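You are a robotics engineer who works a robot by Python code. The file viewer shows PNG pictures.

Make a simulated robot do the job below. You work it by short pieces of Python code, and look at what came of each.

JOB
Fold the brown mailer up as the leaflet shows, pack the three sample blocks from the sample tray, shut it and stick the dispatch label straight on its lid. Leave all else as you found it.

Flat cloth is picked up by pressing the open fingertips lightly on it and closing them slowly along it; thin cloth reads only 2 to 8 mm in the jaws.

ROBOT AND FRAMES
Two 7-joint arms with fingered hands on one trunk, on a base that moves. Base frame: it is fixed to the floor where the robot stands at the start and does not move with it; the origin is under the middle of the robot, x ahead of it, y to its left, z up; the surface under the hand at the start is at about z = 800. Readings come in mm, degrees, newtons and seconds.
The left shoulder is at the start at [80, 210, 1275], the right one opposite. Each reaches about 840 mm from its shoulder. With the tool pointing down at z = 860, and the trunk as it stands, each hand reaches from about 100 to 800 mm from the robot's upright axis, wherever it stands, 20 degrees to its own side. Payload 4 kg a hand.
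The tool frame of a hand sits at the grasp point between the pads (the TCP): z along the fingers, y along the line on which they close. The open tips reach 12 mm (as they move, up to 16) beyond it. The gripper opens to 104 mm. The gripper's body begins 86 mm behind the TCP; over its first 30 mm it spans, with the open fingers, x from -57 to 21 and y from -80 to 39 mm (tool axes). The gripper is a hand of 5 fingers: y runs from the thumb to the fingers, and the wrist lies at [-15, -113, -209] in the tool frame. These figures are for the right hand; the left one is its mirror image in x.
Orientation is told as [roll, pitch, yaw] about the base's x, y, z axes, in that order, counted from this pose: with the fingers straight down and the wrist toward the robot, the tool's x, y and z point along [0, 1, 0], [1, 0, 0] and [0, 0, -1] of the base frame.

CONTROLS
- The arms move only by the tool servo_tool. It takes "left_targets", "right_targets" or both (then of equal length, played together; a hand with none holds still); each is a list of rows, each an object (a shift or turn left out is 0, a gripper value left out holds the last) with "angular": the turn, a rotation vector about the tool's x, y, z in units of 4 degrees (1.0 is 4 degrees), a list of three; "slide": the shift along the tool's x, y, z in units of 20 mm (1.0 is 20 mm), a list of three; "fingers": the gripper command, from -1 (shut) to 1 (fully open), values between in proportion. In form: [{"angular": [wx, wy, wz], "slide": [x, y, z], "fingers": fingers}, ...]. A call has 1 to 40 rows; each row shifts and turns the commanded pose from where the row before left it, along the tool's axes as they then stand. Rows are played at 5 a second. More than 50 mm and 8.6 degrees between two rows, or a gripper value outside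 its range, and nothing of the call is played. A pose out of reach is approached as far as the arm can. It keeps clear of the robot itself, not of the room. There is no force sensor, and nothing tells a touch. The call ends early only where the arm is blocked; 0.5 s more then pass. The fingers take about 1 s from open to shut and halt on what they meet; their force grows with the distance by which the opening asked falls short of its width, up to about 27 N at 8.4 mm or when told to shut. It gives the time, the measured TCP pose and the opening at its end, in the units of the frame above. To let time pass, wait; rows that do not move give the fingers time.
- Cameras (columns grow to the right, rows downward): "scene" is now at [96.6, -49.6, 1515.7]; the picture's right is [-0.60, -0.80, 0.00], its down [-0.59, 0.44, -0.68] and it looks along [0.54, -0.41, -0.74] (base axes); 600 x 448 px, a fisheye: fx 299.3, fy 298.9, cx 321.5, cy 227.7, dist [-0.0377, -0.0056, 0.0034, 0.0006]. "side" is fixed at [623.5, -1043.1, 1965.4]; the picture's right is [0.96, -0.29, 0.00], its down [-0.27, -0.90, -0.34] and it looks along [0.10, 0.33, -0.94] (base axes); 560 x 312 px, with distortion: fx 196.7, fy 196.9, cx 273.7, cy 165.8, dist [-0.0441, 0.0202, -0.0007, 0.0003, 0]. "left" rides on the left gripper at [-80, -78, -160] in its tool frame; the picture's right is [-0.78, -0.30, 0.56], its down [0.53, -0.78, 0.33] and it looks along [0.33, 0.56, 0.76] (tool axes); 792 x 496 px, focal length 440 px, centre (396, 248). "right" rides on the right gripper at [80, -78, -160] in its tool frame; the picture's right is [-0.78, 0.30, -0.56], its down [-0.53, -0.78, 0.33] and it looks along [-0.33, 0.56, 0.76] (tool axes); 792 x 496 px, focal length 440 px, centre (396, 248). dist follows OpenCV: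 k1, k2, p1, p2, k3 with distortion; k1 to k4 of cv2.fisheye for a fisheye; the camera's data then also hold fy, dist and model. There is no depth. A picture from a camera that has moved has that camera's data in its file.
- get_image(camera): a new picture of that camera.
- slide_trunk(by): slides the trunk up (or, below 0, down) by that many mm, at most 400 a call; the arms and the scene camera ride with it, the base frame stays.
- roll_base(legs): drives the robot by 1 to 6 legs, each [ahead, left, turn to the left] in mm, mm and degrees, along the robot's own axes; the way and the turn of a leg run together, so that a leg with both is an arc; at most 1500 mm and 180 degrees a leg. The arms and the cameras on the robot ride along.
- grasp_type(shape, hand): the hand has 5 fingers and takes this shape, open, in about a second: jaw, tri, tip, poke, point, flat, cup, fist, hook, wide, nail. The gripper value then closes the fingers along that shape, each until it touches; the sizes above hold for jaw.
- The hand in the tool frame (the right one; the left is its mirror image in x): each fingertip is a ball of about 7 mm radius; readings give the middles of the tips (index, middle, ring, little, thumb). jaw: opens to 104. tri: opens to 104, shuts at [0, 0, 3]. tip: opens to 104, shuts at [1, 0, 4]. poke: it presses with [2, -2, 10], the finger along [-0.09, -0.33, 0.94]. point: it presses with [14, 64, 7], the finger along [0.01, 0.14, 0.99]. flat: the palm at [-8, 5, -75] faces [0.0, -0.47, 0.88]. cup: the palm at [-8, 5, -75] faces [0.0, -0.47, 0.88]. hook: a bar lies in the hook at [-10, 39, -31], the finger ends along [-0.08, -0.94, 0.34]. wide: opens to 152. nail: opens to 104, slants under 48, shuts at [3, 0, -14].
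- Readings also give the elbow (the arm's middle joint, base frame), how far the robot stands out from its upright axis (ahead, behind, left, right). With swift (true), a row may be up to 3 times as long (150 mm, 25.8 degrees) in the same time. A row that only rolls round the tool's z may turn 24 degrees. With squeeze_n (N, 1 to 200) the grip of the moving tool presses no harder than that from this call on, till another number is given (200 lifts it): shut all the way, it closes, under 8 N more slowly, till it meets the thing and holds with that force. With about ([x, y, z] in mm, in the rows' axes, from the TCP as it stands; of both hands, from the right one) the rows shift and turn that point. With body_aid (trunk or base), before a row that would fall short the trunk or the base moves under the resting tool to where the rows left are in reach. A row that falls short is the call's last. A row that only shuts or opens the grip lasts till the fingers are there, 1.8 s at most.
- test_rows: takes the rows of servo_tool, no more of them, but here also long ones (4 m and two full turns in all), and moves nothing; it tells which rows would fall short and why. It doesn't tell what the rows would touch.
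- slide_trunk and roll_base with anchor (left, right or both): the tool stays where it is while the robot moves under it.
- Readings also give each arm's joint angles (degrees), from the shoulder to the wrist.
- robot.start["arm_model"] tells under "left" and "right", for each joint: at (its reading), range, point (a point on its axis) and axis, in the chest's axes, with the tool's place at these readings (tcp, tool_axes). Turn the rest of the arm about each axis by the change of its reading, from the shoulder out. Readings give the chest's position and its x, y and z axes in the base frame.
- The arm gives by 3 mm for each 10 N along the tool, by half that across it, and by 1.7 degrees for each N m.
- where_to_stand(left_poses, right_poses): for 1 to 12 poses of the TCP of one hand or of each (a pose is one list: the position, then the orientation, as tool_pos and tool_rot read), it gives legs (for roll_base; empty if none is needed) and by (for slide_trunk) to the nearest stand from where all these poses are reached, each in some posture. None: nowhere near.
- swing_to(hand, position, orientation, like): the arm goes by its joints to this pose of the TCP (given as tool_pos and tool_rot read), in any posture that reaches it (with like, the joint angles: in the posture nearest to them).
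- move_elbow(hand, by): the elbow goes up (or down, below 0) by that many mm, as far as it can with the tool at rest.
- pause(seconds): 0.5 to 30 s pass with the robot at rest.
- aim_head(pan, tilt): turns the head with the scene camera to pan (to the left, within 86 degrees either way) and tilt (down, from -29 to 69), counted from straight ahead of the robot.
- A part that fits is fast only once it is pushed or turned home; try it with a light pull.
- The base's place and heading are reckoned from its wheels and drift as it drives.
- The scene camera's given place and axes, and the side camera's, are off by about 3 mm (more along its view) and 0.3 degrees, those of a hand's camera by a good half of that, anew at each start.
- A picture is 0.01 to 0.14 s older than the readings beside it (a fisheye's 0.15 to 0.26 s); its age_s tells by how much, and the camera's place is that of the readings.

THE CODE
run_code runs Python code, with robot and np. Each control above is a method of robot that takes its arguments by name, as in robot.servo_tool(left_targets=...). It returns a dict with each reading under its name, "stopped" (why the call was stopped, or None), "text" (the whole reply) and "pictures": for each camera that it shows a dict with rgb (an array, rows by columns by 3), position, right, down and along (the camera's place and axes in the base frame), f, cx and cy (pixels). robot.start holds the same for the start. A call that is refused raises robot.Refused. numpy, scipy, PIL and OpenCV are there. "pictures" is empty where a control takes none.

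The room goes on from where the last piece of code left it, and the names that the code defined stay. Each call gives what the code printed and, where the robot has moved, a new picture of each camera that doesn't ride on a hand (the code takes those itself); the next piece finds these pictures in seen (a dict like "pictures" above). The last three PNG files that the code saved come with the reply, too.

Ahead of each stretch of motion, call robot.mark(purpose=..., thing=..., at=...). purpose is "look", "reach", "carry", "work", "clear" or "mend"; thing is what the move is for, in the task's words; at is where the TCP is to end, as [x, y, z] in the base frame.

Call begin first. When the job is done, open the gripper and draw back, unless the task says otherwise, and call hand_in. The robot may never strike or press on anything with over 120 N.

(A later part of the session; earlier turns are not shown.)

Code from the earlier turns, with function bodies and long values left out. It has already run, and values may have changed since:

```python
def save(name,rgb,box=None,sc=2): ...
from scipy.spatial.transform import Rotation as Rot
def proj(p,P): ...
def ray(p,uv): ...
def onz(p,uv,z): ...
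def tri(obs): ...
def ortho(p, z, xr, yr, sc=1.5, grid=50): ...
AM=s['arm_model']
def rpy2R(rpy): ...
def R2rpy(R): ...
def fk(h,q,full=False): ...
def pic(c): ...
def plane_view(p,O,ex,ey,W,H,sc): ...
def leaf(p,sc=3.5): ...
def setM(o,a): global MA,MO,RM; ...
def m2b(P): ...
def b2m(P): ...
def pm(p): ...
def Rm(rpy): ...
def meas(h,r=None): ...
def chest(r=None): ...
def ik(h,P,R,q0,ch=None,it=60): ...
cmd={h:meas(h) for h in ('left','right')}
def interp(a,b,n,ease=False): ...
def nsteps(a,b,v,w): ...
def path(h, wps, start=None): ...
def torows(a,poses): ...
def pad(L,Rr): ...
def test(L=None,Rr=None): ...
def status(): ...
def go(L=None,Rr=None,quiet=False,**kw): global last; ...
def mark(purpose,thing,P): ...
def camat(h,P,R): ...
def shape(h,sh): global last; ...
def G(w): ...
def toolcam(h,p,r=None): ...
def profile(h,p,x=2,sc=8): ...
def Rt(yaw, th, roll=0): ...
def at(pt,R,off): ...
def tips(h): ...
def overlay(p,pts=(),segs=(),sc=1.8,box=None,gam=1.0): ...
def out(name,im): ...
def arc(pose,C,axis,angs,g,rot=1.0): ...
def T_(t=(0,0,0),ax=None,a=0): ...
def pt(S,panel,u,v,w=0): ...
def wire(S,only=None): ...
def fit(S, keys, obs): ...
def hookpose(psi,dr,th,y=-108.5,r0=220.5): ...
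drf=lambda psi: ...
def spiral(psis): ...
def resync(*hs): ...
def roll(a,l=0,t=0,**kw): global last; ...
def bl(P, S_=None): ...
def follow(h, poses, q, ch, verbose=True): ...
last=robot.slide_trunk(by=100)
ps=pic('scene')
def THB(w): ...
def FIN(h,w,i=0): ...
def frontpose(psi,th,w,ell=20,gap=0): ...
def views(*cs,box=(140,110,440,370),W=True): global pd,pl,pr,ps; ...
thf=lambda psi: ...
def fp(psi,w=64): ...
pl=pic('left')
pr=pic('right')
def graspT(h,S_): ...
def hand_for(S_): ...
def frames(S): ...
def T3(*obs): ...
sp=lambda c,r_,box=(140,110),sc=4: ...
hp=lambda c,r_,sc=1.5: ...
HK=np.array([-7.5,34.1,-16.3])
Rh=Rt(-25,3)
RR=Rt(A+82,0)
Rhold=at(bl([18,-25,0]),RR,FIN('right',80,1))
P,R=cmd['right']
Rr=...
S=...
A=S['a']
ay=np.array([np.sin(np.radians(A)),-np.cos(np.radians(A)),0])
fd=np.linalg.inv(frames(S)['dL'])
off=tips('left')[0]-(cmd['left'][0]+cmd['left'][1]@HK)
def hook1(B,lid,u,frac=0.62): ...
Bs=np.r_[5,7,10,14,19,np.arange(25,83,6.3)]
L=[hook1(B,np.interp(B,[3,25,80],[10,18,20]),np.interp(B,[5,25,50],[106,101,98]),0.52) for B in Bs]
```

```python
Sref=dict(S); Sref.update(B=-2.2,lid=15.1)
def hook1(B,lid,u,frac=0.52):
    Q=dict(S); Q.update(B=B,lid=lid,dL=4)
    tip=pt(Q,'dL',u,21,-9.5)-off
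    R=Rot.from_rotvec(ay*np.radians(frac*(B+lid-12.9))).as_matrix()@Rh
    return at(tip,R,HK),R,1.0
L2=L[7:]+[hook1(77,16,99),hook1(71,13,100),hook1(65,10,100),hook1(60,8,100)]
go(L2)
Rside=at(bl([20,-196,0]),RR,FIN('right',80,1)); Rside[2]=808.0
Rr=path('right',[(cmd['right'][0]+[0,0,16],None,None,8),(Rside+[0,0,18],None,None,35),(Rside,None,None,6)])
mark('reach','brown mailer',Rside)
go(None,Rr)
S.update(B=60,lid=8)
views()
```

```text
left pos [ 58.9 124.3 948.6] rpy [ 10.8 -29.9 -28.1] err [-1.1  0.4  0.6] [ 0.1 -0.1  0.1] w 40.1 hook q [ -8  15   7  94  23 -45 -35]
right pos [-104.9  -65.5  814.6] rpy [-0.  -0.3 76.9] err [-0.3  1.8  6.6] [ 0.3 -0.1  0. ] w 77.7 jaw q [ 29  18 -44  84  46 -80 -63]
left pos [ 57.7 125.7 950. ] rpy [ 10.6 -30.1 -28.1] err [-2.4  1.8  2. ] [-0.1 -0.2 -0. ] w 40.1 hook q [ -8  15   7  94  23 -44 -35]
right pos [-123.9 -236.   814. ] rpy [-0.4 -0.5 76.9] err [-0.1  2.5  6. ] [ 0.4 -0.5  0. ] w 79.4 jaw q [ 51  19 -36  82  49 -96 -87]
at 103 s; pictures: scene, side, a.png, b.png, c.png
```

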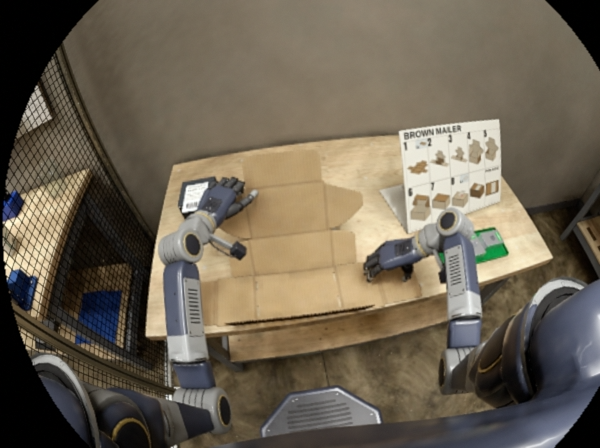

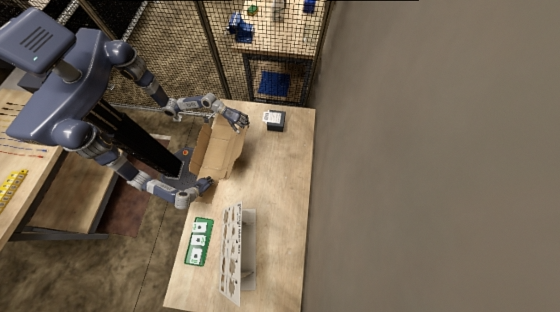

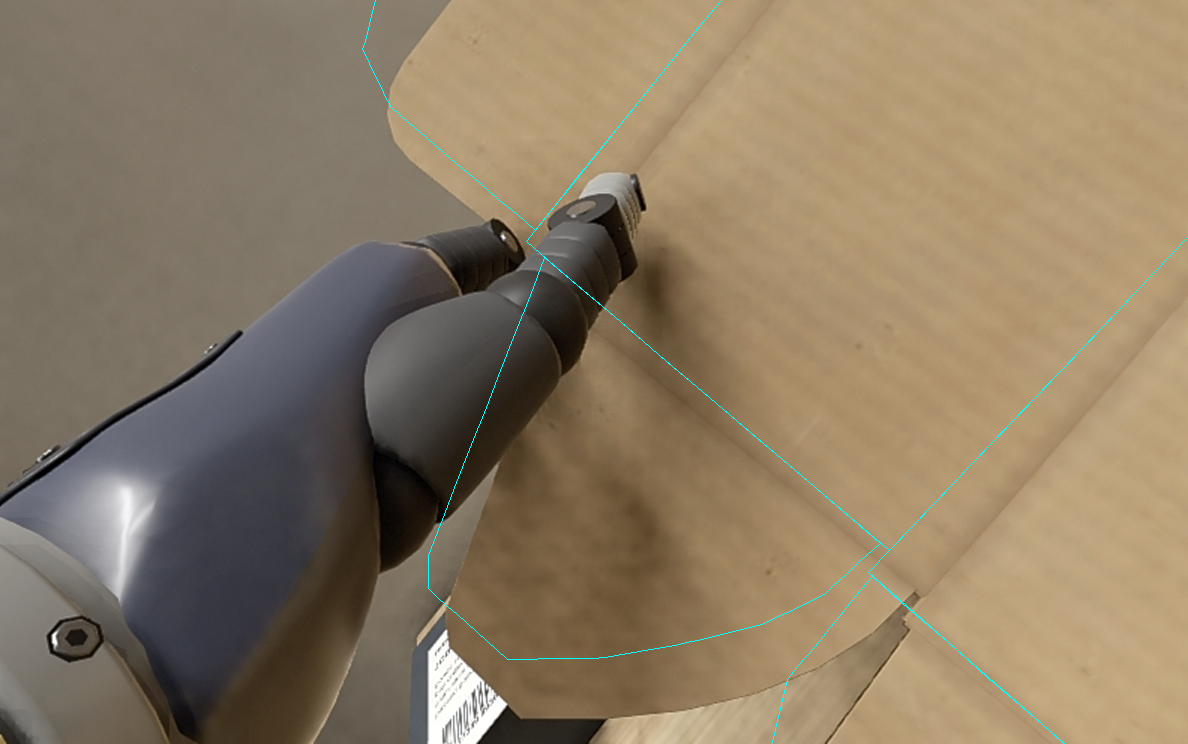

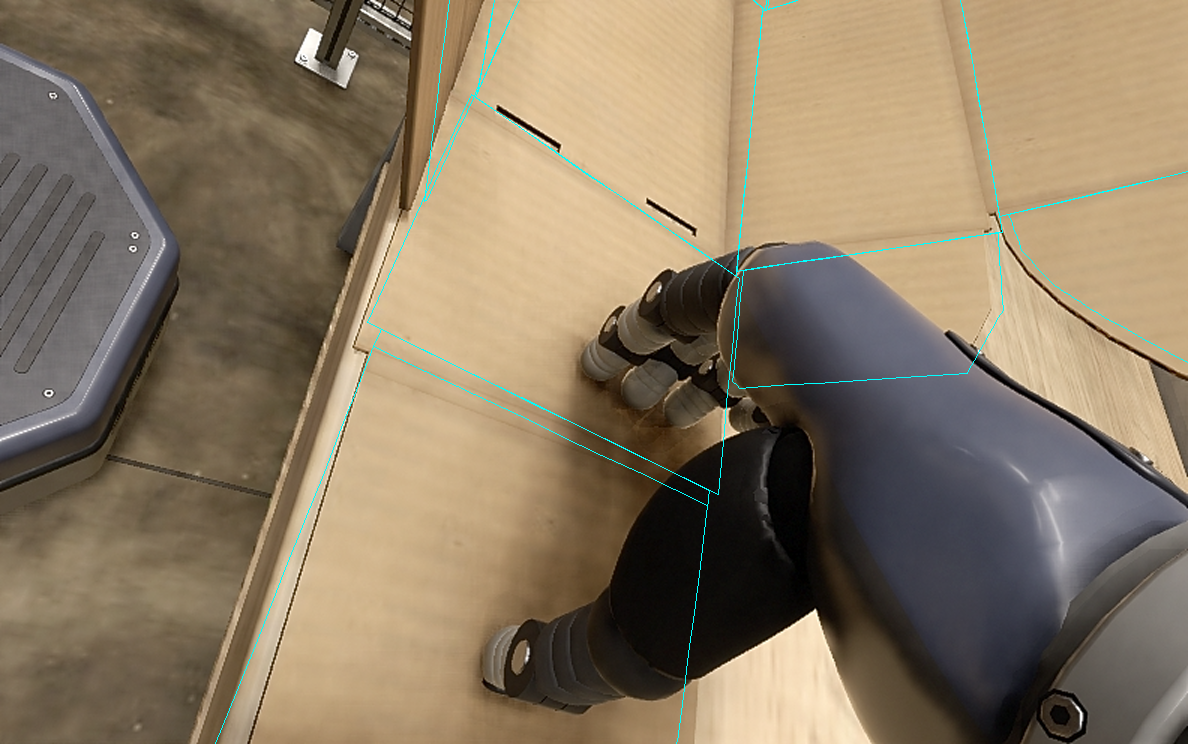

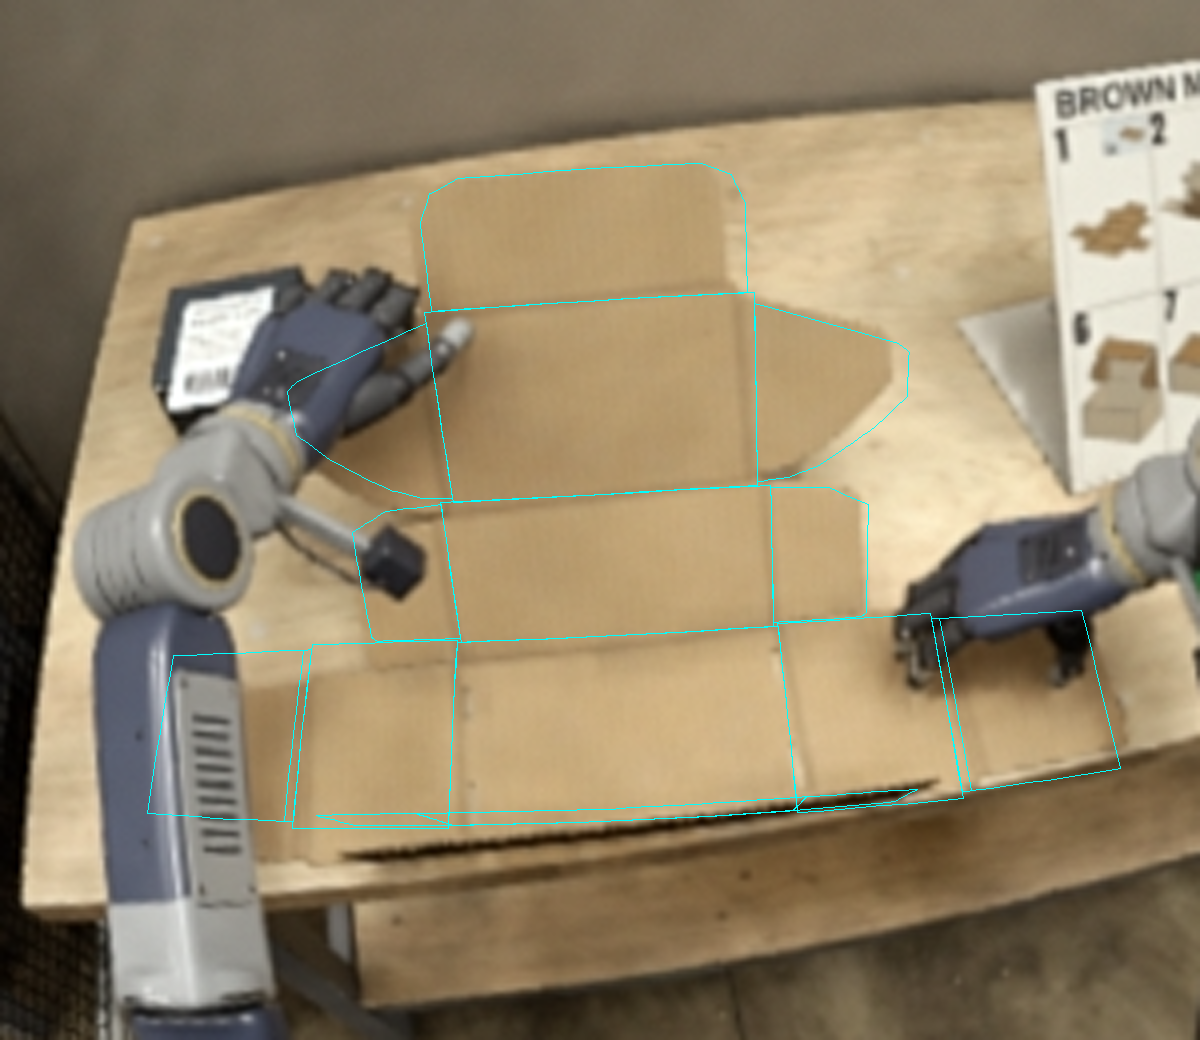

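```python
S.update(x=-117,a=-0.5,B=52,lid=5)
S=fit(S,['x','y','a','F','B','lid','dL'],[(pl,'lid',(2,97),hp(915,593)),(pl,'dL',(88,93),hp(447,645)),(pl,'dL',(58,93),hp(522,718)),(pl,'B',(102,105),hp(903,621)),(pr,'lid',(2,-97),hp(993,214)),(pr,'B',(102,-105),hp(988,231)),(pr,'sR',(-68.3,-104),hp(356,349)),(pr,'base',(48,-104.5),hp(696,235)),(pr,'base',(-48,-100),hp(498,107)),(pr,'eFR',(-4,-62),hp(405,209)),(ps,'base',(66.5,106),sp(452,665+5)),(ps,'eFL',(-85,62.5),sp(343,856+8))])
A=S['a']; ay=np.array([np.sin(np.radians(A)),-np.cos(np.radians(A)),0])
fd=np.linalg.inv(frames(S)['dL']); print('tips in flap frame',(np.c_[tips('left'),np.ones(5)]@fd.T)[:,:3].round(1))
views()
```

```text
{'x': -118.6, 'y': -0.9, 'a': -1.7, 'F': 69.6, 'B': 53.8, 'lid': 9.8, 'dL': 1.4} res [-1.   1.6 -3.8 -2.7  0.  -1.  -1.2  3.2 -2.8  1.1 -2.2  0.9 -1.8 -2.8
 -2.5  3.7  1.2  3.2 -0.8  4.7  1.5  0.1 -2.9  0.4]
tips in flap frame [[112.5  15.7 -11.4]
 [117.7  31.5 -23.4]
 [120.4  49.5 -20.9]
 [126.3  71.9  -7.9]
 [124.8 -26.1  14.3]]
at 103 s; pictures: a.png, b.png, c.png
```

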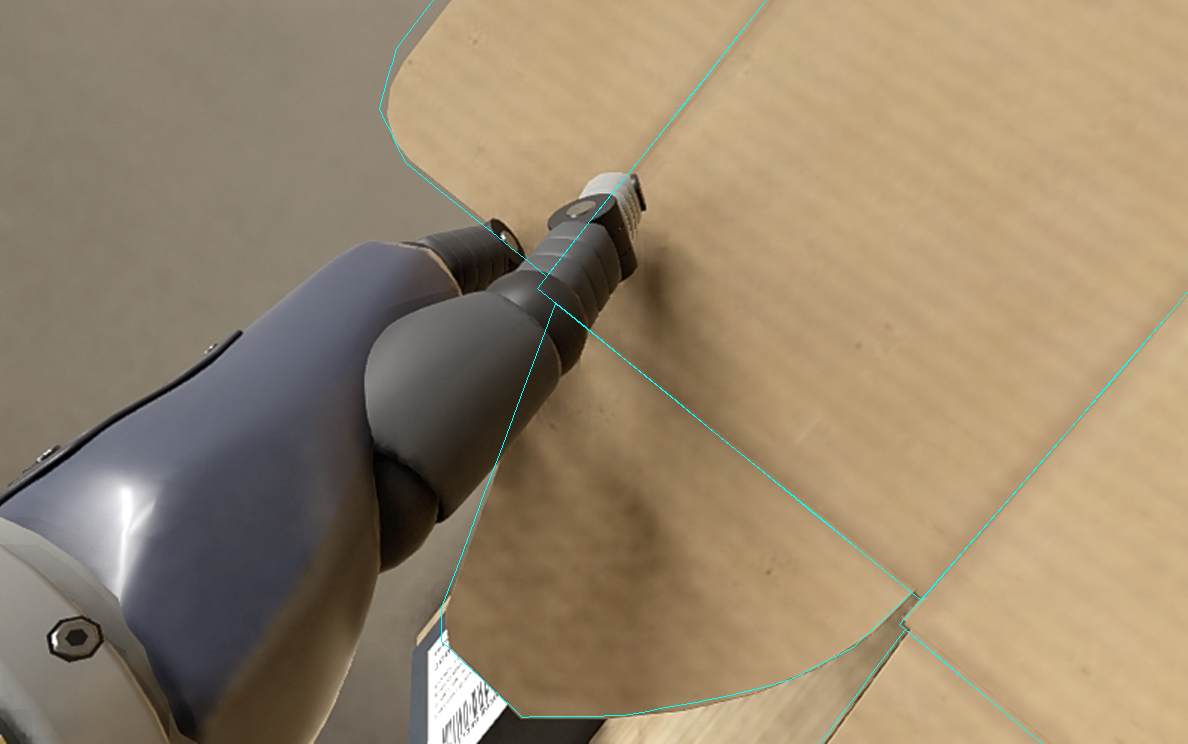

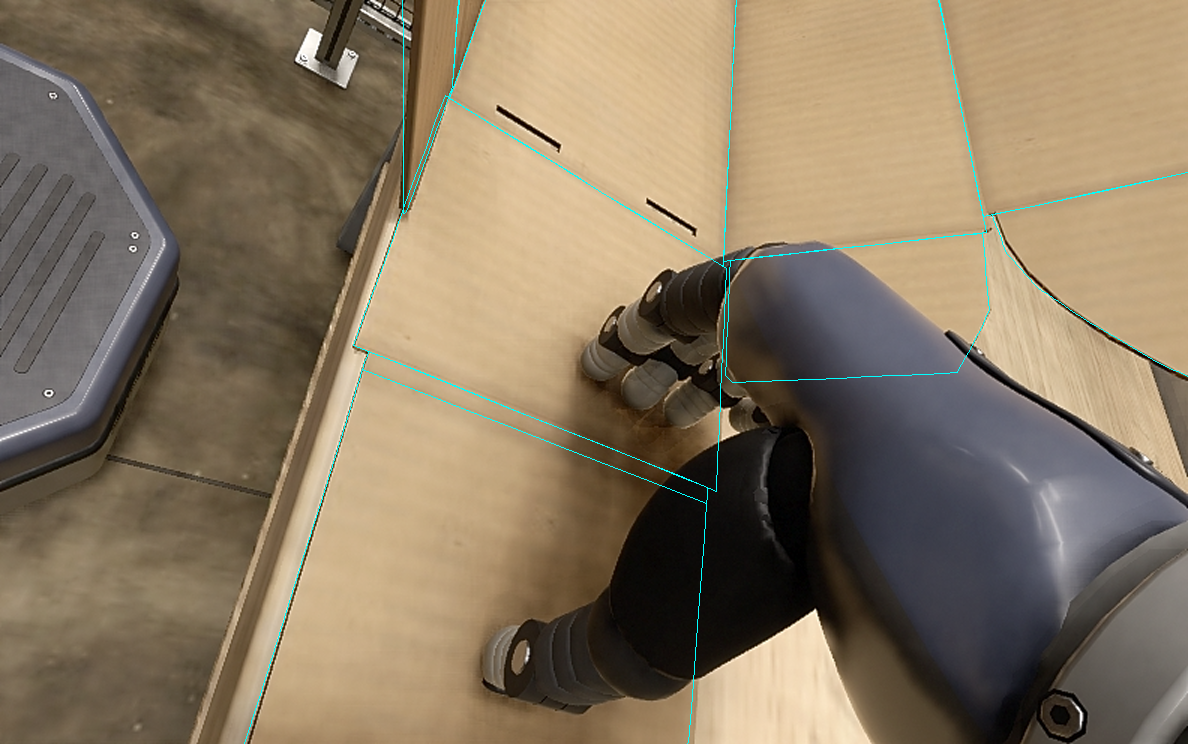

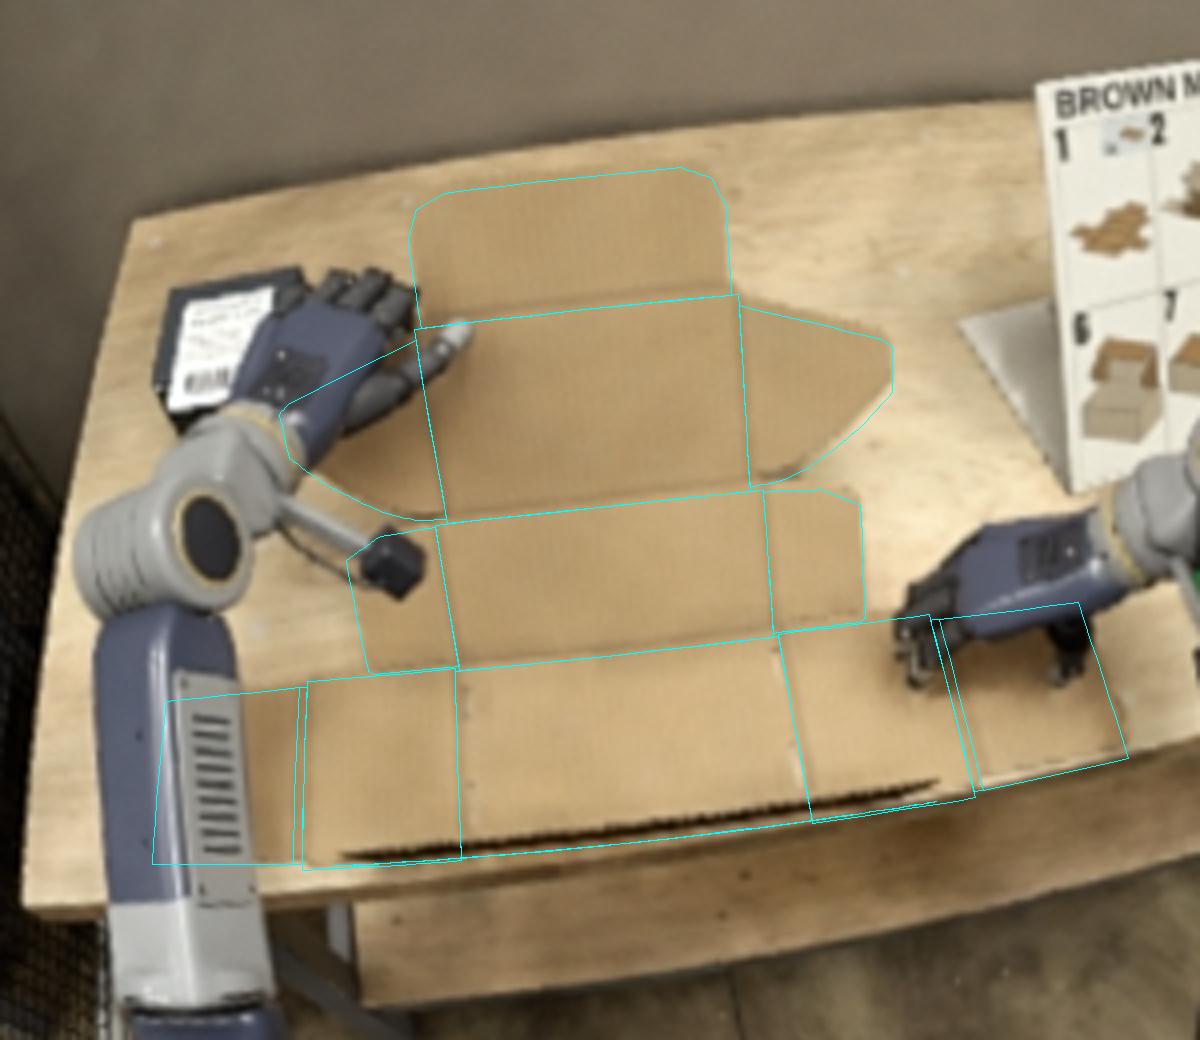

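```python
import inspect
print(S)
status()
views('left','right','scene')
```

```text
{'x': -118.60533902783986, 'y': -0.871749442547506, 'a': -1.7464383943616824, 'z': 801, 'F': 69.55139957086065, 'B': 53.831753434767506, 'lid': 9.801117375893213, 'tuck': 0, 'dL': 1.4417056435305171, 'dR': 0, 'eFL': 0, 'eFR': 0, 'eBL': 0, 'eBR': 0, 'sL': 0, 'sR': 0, 'tL': 0, 'tR': 0, 'rL': 0, 'rR': 0, 'p': 0, 'q': 0}
left pos [ 57.7 125.7 950. ] rpy [ 10.6 -30.1 -28.1] err [-2.4  1.8  2. ] [-0.1 -0.2 -0. ] w 40.1 hook q [ -8  15   7  94  23 -44 -35]
right pos [-123.9 -236.   814. ] rpy [-0.4 -0.5 76.9] err [-0.1  2.5  6. ] [ 0.4 -0.5  0. ] w 79.4 jaw q [ 51  19 -36  82  49 -96 -87]
at 103 s; pictures: a.png, b.png, c.png
```

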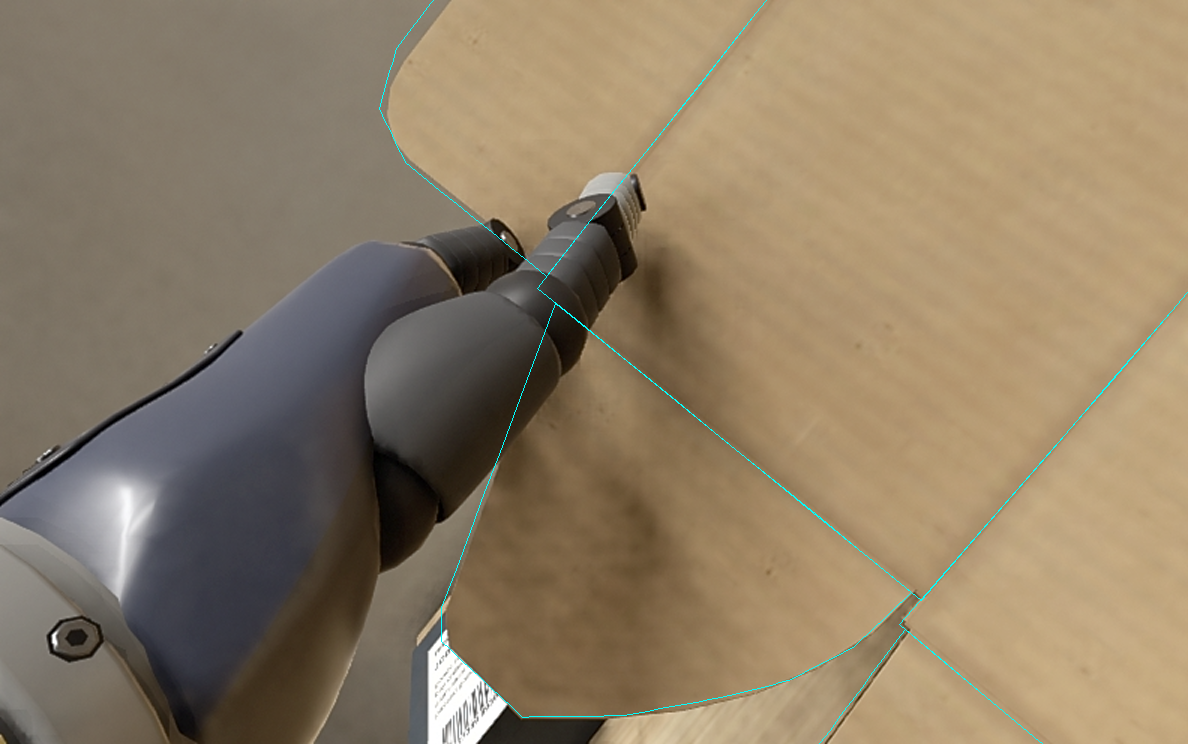

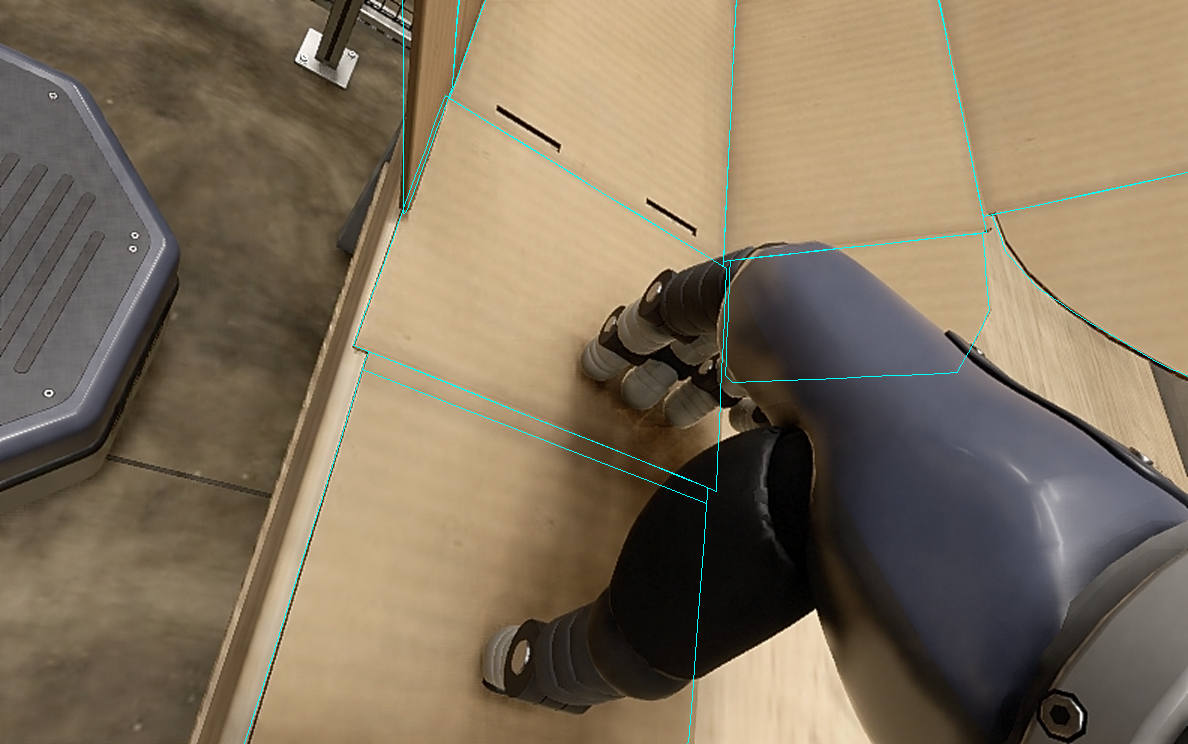

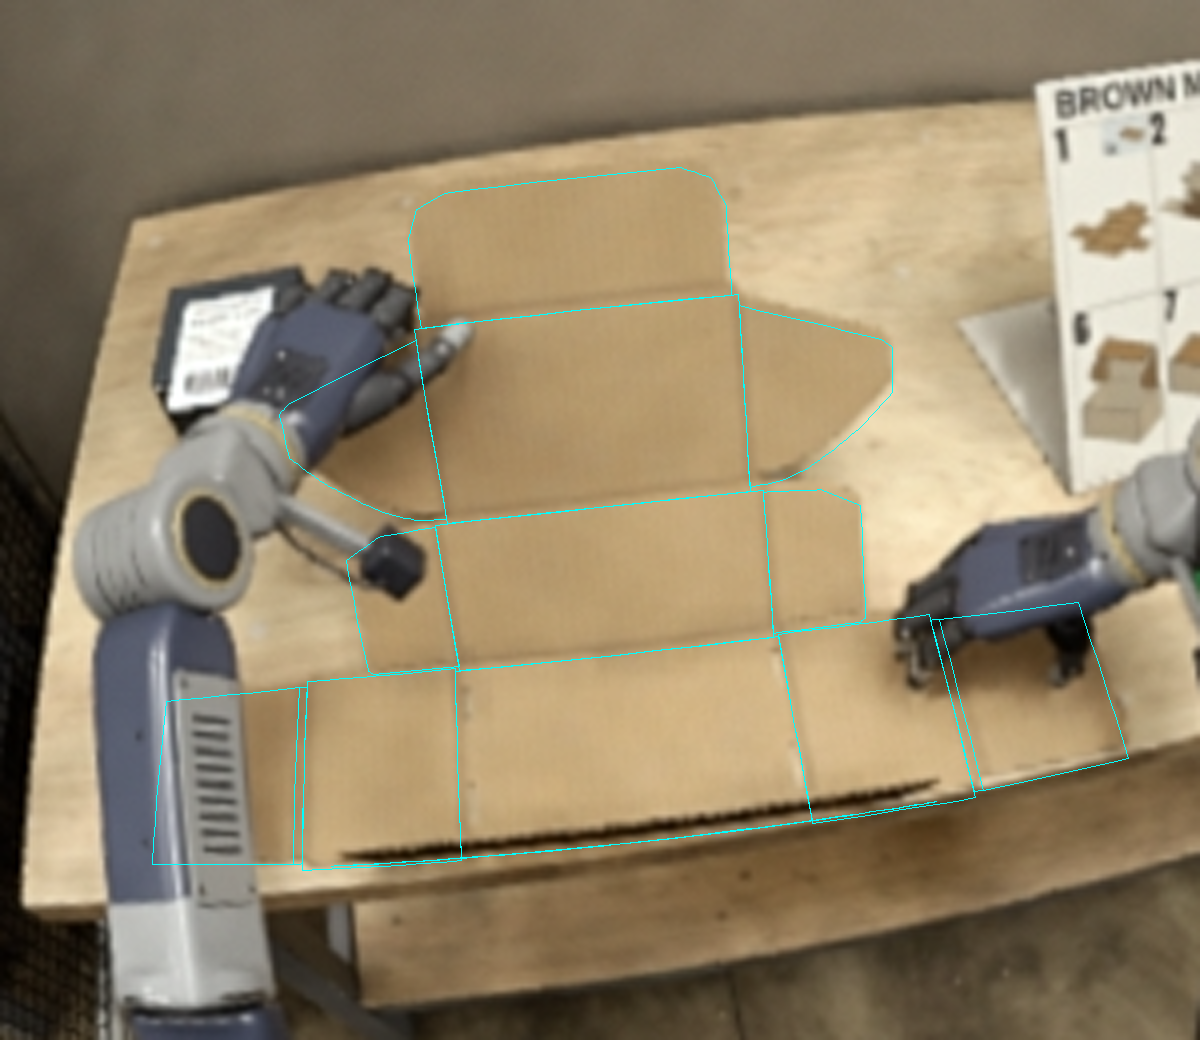

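```python
print(off,ay,R2rpy(Rh))
print(AM['left']['range'])
print([k for k in last.keys()])
q=np.array(last['left_joints']) if 'left_joints' in last else None
print(q)
for fr in (0.52,0.6):
    print('frac',fr)
    poses=[hook1(B,l,100,fr)[:2] for B,l in [(58,12),(70,16),(85,20),(100,20),(115,20),(128,20)]]
    for p in poses: print(p[0].round(),np.round(R2rpy(p[1])))
    follow('left',poses,q,chest())
```

```text
[-4.8161047  -0.51377584  1.77441231] [-0.03047638 -0.99953549  0.        ] [  0.  -3. -25.]
[[-107.0, 107.0], [-66.0, 124.0], [-147.0, 147.0], [2.0, 147.0], [-164.0, 164.0], [-115.0, 115.0], [-172.0, 172.0]]
['stopped', 'text', 'time', 'left_tool_pos', 'left_tool_rot', 'left_grip_width', 'left_shape', 'left_fingertips', 'left_joint angles', 'left_elbow', 'right_tool_pos', 'right_tool_rot', 'right_grip_width', 'right_shape', 'right_fingertips', 'right_joint angles', 'right_elbow', "right joints allow a turn about the tool's z of", 'trunk travel left (down, up)', 'robot x, y, heading', 'stands out', 'chest position', 'chest axes', 'head pan, tilt', 'pictures']
None
frac 0.52
[ 38. 133. 948.] [ 13. -30. -29.]
[ -4. 135. 964.] [ 18. -37. -31.]
[-57. 136. 967.] [ 25. -46. -36.]
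[-105.  138.  958.] [ 32. -52. -42.]
[-148.  139.  936.] [ 41. -58. -49.]
[-179.  140.  908.] [ 52. -62. -58.]
Traceback (most recent call last):
  File "code57", line 10, in <module>
    follow('left',poses,q,chest())
    ~~~~~~^^^^^^^^^^^^^^^^^^^^^^^^
  File "code29", line 6, in follow
    cp,cR=ch; P,R=fk(h,q); a=(cp+cR@P,cR@R,0); res=[]
                  ~~^^^^^
  File "code4", line 13, in fk
    Ri=Rot.from_rotvec(a*np.radians(q[i]-m['at'][i])).as_matrix()
                                    ~^^^
TypeError: 'NoneType' object is not subscriptable
at 103 s; pictures: none, as the robot has not moved
```

```python
def Q_(h): return np.array(last[h+'_joint angles'],float)
q=Q_('left')
for fr in (0.52,0.6):
    print('frac',fr)
    poses=[hook1(B,l,100,fr)[:2] for B,l in [(58,12),(70,16),(85,20),(100,20),(115,20),(128,20)]]
    follow('left',poses,q,chest())
L=path('left',[(*hook1(B,l,100),25) for B,l in [(58,12),(70,16),(85,20),(100,20),(115,20),(128,20)]])
test(L)
print(last['stands out'],last['left_elbow'],b2m(last['left_elbow']))
```

```text
frac 0.52
l [ 38. 133. 948.] [ -8  11   7  97  22 -44 -36] miss 0.0 elbow [-433.  205.  957.] wrist [-155.  202. 1071.]
l [ -4. 135. 964.] [ -9  -1   6 107  27 -33 -41] miss 0.0 elbow [-495.  214.  955.] wrist [-212.  204. 1057.]
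l [-57. 136. 967.] [-16 -17  11 112  49 -14 -63] miss 0.2 elbow [-573.  238.  974.] wrist [-279.  206. 1023.]
l [-105.  138.  958.] [-60 -37  28 111  66  23 -67] miss 0.1 elbow [-576.  377. 1026.] wrist [-331.  208.  983.]
l [-148.  139.  936.] [-66 -43  18 104  54  47 -57] miss 0.1 elbow [-566.  409. 1048.] wrist [-376.  209.  929.]
l [-179.  140.  908.] [-67 -41  12  92  47  64 -53] miss 0.0 elbow [-558.  407. 1042.] wrist [-405.  210.  874.]
frac 0.6
l [ 40. 133. 947.] [ -8   9   7  97  25 -36 -40] miss 0.1 elbow [-446.  207.  955.] wrist [-162.  202. 1054.]
l [ -0. 135. 963.] [ -8  -3   6 104  37 -24 -53] miss 0.1 elbow [-508.  216.  957.] wrist [-217.  204. 1034.]
l [-53. 136. 967.] [ -17  -18   11  107  111  -10 -126] miss 0.1 elbow [-578.  242.  976.] wrist [-280.  206.  994.]
l [-100.  138.  958.] [  10  -27   -7  104  136  -32 -161] miss 0.1 elbow [-623.  187.  998.] wrist [-328.  207.  949.]
l [-142.  139.  937.] [  21  -32   -9   94  141  -55 -172] miss 0.1 elbow [-635.  151. 1011.] wrist [-366.  209.  892.]
l [-173.  140.  910.] [  43  -32  -12   81  131  -80 -172] miss 0.1 elbow [-601.   93. 1012.] wrist [-389.  209.  834.]
every row is in reach
left fingertips at the last pose, as now bent (base frame): [[392.0, -297.0, 939.0], [408.0, -288.0, 948.0], [412.0, -270.0, 950.0], [408.0, -243.0, 953.0], [350.0, -325.0, 944.0]]
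[654.0, 270.0, 284.0, 410.0] [225.9, -135.7, 958.7] [-408.87234672  200.03512168  958.7       ]
at 103 s; pictures: scene, side
```

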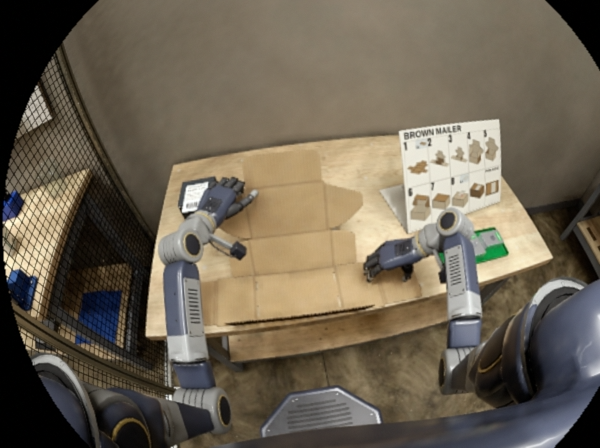

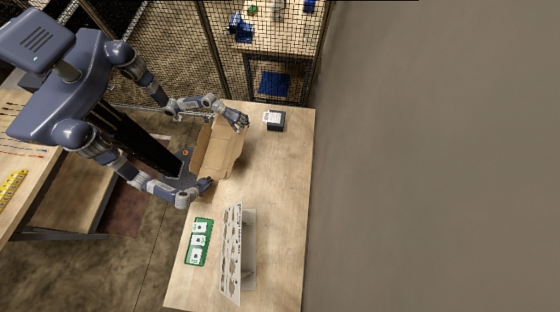

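```python
HT=np.array([[-7.5,34.1,-16.3],[10,38,-9.6],[28,33,-14],[48,24,-28],[-49,49,-42]])
def hook2(B,lid,u,frac,yaw,v=21):
    Q=dict(S); Q.update(B=B,lid=lid,dL=4)
    tip=pt(Q,'dL',u,v,-9.5)-off
    R=Rm([0,0,yaw])@Rot.from_rotvec(ay*np.radians(frac*(B+lid-12.9))).as_matrix()@Rh
    return at(tip,R,HK),R,1.0
def inpanel(Q,k,P):
    Ti=np.linalg.inv(frames(Q)[k]); P=np.atleast_2d(P); return P@Ti[:3,:3].T+Ti[:3,3]
print(inpanel(S,'dL',tips('left')).round(1))
for fr,yw in [(0.52,0),(0.6,0),(0.52,-15),(0.52,-25),(0.6,-15)]:
    print(fr,yw)
    for B,l in [(85,20),(105,20),(128,20),(128,30)]:
        P,R,_=hook2(B,l,100,fr,yw); Q=dict(S); Q.update(B=B,lid=l,dL=4)
        print(B,l,inpanel(Q,'dL',P+off+HT@R.T).round().astype(int).tolist(),'wrist',(P+R@[15,-113,-209]).round())
```

```text
[[112.5  15.7 -11.4]
 [117.7  31.5 -23.4]
 [120.4  49.5 -20.9]
 [126.3  71.9  -7.9]
 [124.8 -26.1  14.3]]
0.52 0
85 20 [[100, 21, -9], [93, 33, -23], [84, 31, -39], [70, 21, -59], [97, -1, 37]] wrist [  37. -109.  977.]
105 20 [[100, 21, -9], [87, 32, -18], [73, 30, -31], [55, 19, -45], [115, -3, 33]] wrist [ -31. -107. 1003.]
128 20 [[100, 21, -9], [84, 32, -11], [66, 29, -18], [45, 17, -26], [133, -6, 19]] wrist [ -98.  -97. 1005.]
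128 30 [[100, 21, -10], [84, 31, -7], [65, 28, -11], [43, 16, -17], [138, -7, 11]] wrist [-107.  -90. 1009.]
0.6 0
85 20 [[100, 21, -9], [91, 32, -22], [83, 30, -39], [70, 19, -59], [99, -2, 36]] wrist [  37. -110. 1006.]
105 20 [[100, 21, -9], [86, 32, -17], [72, 29, -30], [56, 16, -46], [119, -5, 30]] wrist [ -32. -102. 1038.]
128 20 [[100, 21, -9], [83, 30, -9], [66, 27, -17], [46, 14, -27], [135, -7, 15]] wrist [ -98.  -81. 1045.]
128 30 [[100, 21, -10], [83, 29, -6], [65, 26, -10], [44, 13, -18], [140, -7, 6]] wrist [-108.  -68. 1051.]
0.52 -15
85 20 [[100, 21, -9], [92, 29, -25], [83, 23, -41], [70, 6, -57], [98, 11, 41]] wrist [ -25. -125.  977.]
105 20 [[100, 21, -9], [86, 28, -20], [72, 22, -32], [56, 5, -43], [119, 9, 36]] wrist [ -93. -123. 1003.]
128 20 [[100, 21, -9], [82, 28, -12], [65, 20, -18], [47, 3, -23], [138, 6, 21]] wrist [-157. -112. 1005.]
128 30 [[100, 21, -10], [82, 27, -8], [64, 20, -11], [46, 2, -14], [143, 5, 12]] wrist [-165. -106. 1009.]
0.52 -25
85 20 [[100, 21, -9], [92, 26, -26], [83, 17, -41], [71, -3, -53], [98, 20, 41]] wrist [ -67. -126.  977.]
105 20 [[100, 21, -9], [85, 25, -21], [72, 16, -31], [58, -4, -40], [120, 17, 37]] wrist [-135. -124. 1003.]
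128 20 [[100, 21, -9], [81, 25, -12], [66, 15, -17], [50, -6, -21], [140, 15, 22]] wrist [-198. -114. 1005.]
128 30 [[100, 21, -10], [81, 24, -8], [65, 14, -10], [50, -7, -12], [145, 14, 12]] wrist [-205. -108. 1009.]
0.6 -15
85 20 [[100, 21, -9], [91, 28, -25], [82, 21, -40], [70, 4, -56], [101, 10, 40]] wrist [ -25. -126. 1006.]
105 20 [[100, 21, -9], [85, 27, -19], [71, 20, -31], [57, 2, -43], [122, 7, 34]] wrist [ -92. -117. 1038.]
128 20 [[100, 21, -9], [82, 26, -10], [65, 18, -16], [48, 0, -24], [141, 5, 17]] wrist [-154.  -97. 1045.]
128 30 [[100, 21, -10], [82, 25, -6], [65, 17, -10], [47, -1, -16], [145, 5, 7]] wrist [-160.  -85. 1051.]
at 103 s; pictures: none, as the robot has not moved
```

```python
def RZ(a): return Rot.from_euler('z',a,degrees=True).as_matrix()
def RX(a): return Rot.from_euler('x',a,degrees=True).as_matrix()
def RY(a): return Rot.from_euler('y',a,degrees=True).as_matrix()
def hook2(B,lid,u,frac,yaw,v=21):
    Q=dict(S); Q.update(B=B,lid=lid,dL=4)
    tip=pt(Q,'dL',u,v,-9.5)-off
    R=RZ(yaw)@Rot.from_rotvec(ay*np.radians(frac*(B+lid-12.9))).as_matrix()@Rh
    return at(tip,R,HK),R,1.0
for fr,yw in [(0.52,0),(0.6,0),(0.52,-15),(0.52,-25),(0.6,-15)]:
    print(fr,yw)
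    for B,l in [(85,20),(105,20),(128,20),(128,30)]:
        P,R,_=hook2(B,l,100,fr,yw); Q=dict(S); Q.update(B=B,lid=l,dL=4)
        print(B,l,inpanel(Q,'dL',P+off+HT@R.T).round().astype(int).tolist(),'wrist',(P+R@[15,-113,-209]).round())
```

```text
0.52 0
85 20 [[100, 21, -10], [100, 34, -23], [105, 53, -24], [116, 76, -17], [120, -21, 11]] wrist [-278.  206. 1023.]
105 20 [[100, 21, -9], [98, 34, -23], [103, 53, -25], [115, 76, -20], [123, -21, 8]] wrist [-347.  208.  967.]
128 20 [[100, 21, -9], [96, 35, -22], [100, 53, -25], [113, 75, -23], [125, -22, 3]] wrist [-404.  210.  875.]
128 30 [[100, 21, -10], [95, 35, -22], [99, 53, -25], [113, 75, -24], [126, -22, 1]] wrist [-407.  210.  840.]
0.6 0
85 20 [[100, 21, -10], [102, 34, -23], [107, 53, -23], [116, 76, -15], [118, -21, 14]] wrist [-279.  206.  994.]
105 20 [[100, 21, -9], [100, 34, -23], [105, 53, -24], [116, 76, -18], [120, -21, 11]] wrist [-341.  208.  931.]
128 20 [[100, 21, -9], [98, 34, -23], [103, 53, -25], [115, 76, -20], [123, -21, 7]] wrist [-388.  209.  835.]
128 30 [[100, 21, -10], [97, 35, -23], [102, 53, -25], [114, 76, -21], [124, -22, 6]] wrist [-385.  209.  799.]
0.52 -15
85 20 [[100, 21, -10], [100, 31, -26], [103, 49, -32], [112, 73, -31], [123, -13, 21]] wrist [-247.  261. 1023.]
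105 20 [[100, 21, -9], [96, 31, -25], [98, 49, -31], [107, 74, -32], [129, -13, 16]] wrist [-316.  263.  967.]
128 20 [[100, 21, -9], [93, 31, -24], [93, 50, -29], [101, 75, -30], [134, -13, 8]] wrist [-374.  263.  875.]
128 30 [[100, 21, -10], [92, 32, -23], [92, 50, -28], [99, 75, -29], [135, -13, 4]] wrist [-376.  261.  840.]
0.52 -25
85 20 [[100, 21, -10], [99, 28, -27], [102, 45, -36], [110, 69, -40], [124, -7, 26]] wrist [-219.  292. 1023.]
105 20 [[100, 21, -9], [95, 28, -27], [96, 45, -35], [101, 70, -39], [132, -6, 20]] wrist [-288.  295.  967.]
128 20 [[100, 21, -9], [92, 29, -25], [89, 47, -32], [93, 72, -35], [139, -6, 10]] wrist [-346.  293.  875.]
128 30 [[100, 21, -10], [90, 29, -24], [87, 47, -30], [90, 73, -33], [140, -6, 6]] wrist [-349.  290.  840.]
0.6 -15
85 20 [[100, 21, -10], [101, 31, -26], [105, 49, -31], [113, 74, -29], [120, -13, 23]] wrist [-248.  261.  994.]
105 20 [[100, 21, -9], [98, 31, -26], [100, 50, -31], [108, 75, -29], [126, -12, 19]] wrist [-310.  262.  931.]
128 20 [[100, 21, -9], [95, 32, -25], [96, 50, -29], [103, 76, -28], [132, -13, 12]] wrist [-358.  258.  835.]
128 30 [[100, 21, -10], [94, 32, -24], [94, 51, -28], [101, 76, -27], [133, -13, 9]] wrist [-356.  255.  799.]
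at 103 s; pictures: none, as the robot has not moved
```

```python
key=[(57,12,104,0),(68,16,100,-4),(85,20,100,-10),(100,21,100,-15),(114,22,100,-18),(126,22,100,-18)]
ps_=[hook2(B,l,u,0.54,yw) for B,l,u,yw in key]
follow('left',[p[:2] for p in ps_],Q_('left'),chest())
L=path('left',[(*p,24) for p in ps_]); print(len(L)); test(L)
mark('work','back wall of the mailer',L[-1][0])
go(L)
S.update(B=126,lid=22,dL=4)
views('left','right','scene')
```

```text
l [ 43. 133. 950.] [ -8  12   7  97  22 -43 -36] miss 0.0 elbow [-430.  205.  957.] wrist [-151.  202. 1071.]
l [  5. 135. 962.] [ -6   1   7 104  38 -36 -53] miss 0.0 elbow [-483.  211.  955.] wrist [-199.  219. 1053.]
l [-53. 137. 967.] [ -5 -13  10 108  79 -33 -93] miss 0.0 elbow [-555.  215.  967.] wrist [-260.  244. 1016.]
l [-99. 137. 957.] [  -1  -21   12  105  109  -43 -125] miss 0.2 elbow [-597.  211.  982.] wrist [-301.  263.  971.]
l [-140.  136.  936.] [   3  -25   11   97  124  -58 -144] miss 0.1 elbow [-616.  200.  992.] wrist [-334.  273.  917.]
l [-169.  136.  910.] [   6  -27    9   87  132  -71 -156] miss 0.2 elbow [-620.  192.  995.] wrist [-361.  271.  866.]
12
every row is in reach
left fingertips at the last pose, as now bent (base frame): [[395.0, -298.0, 941.0], [413.0, -294.0, 950.0], [422.0, -278.0, 953.0], [427.0, -252.0, 955.0], [346.0, -311.0, 945.0]]
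left pos [-171.2  137.4  910.2] rpy [ 57.1 -63.  -80.7] err [-2.1  1.5 -0.1] [ 0.2 -0.1  0.2] w 40.1 hook q [   8  -27   10   87  132  -72 -156]
right pos [-123.1 -236.7  814.2] rpy [-0.5 -0.7 76.6] err [0.6 1.8 6.2] [ 0.6 -0.6 -0.3] w 79.2 jaw q [ 51  19 -36  82  49 -96 -88]
at 106 s; pictures: scene, side, a.png, b.png, c.png
```

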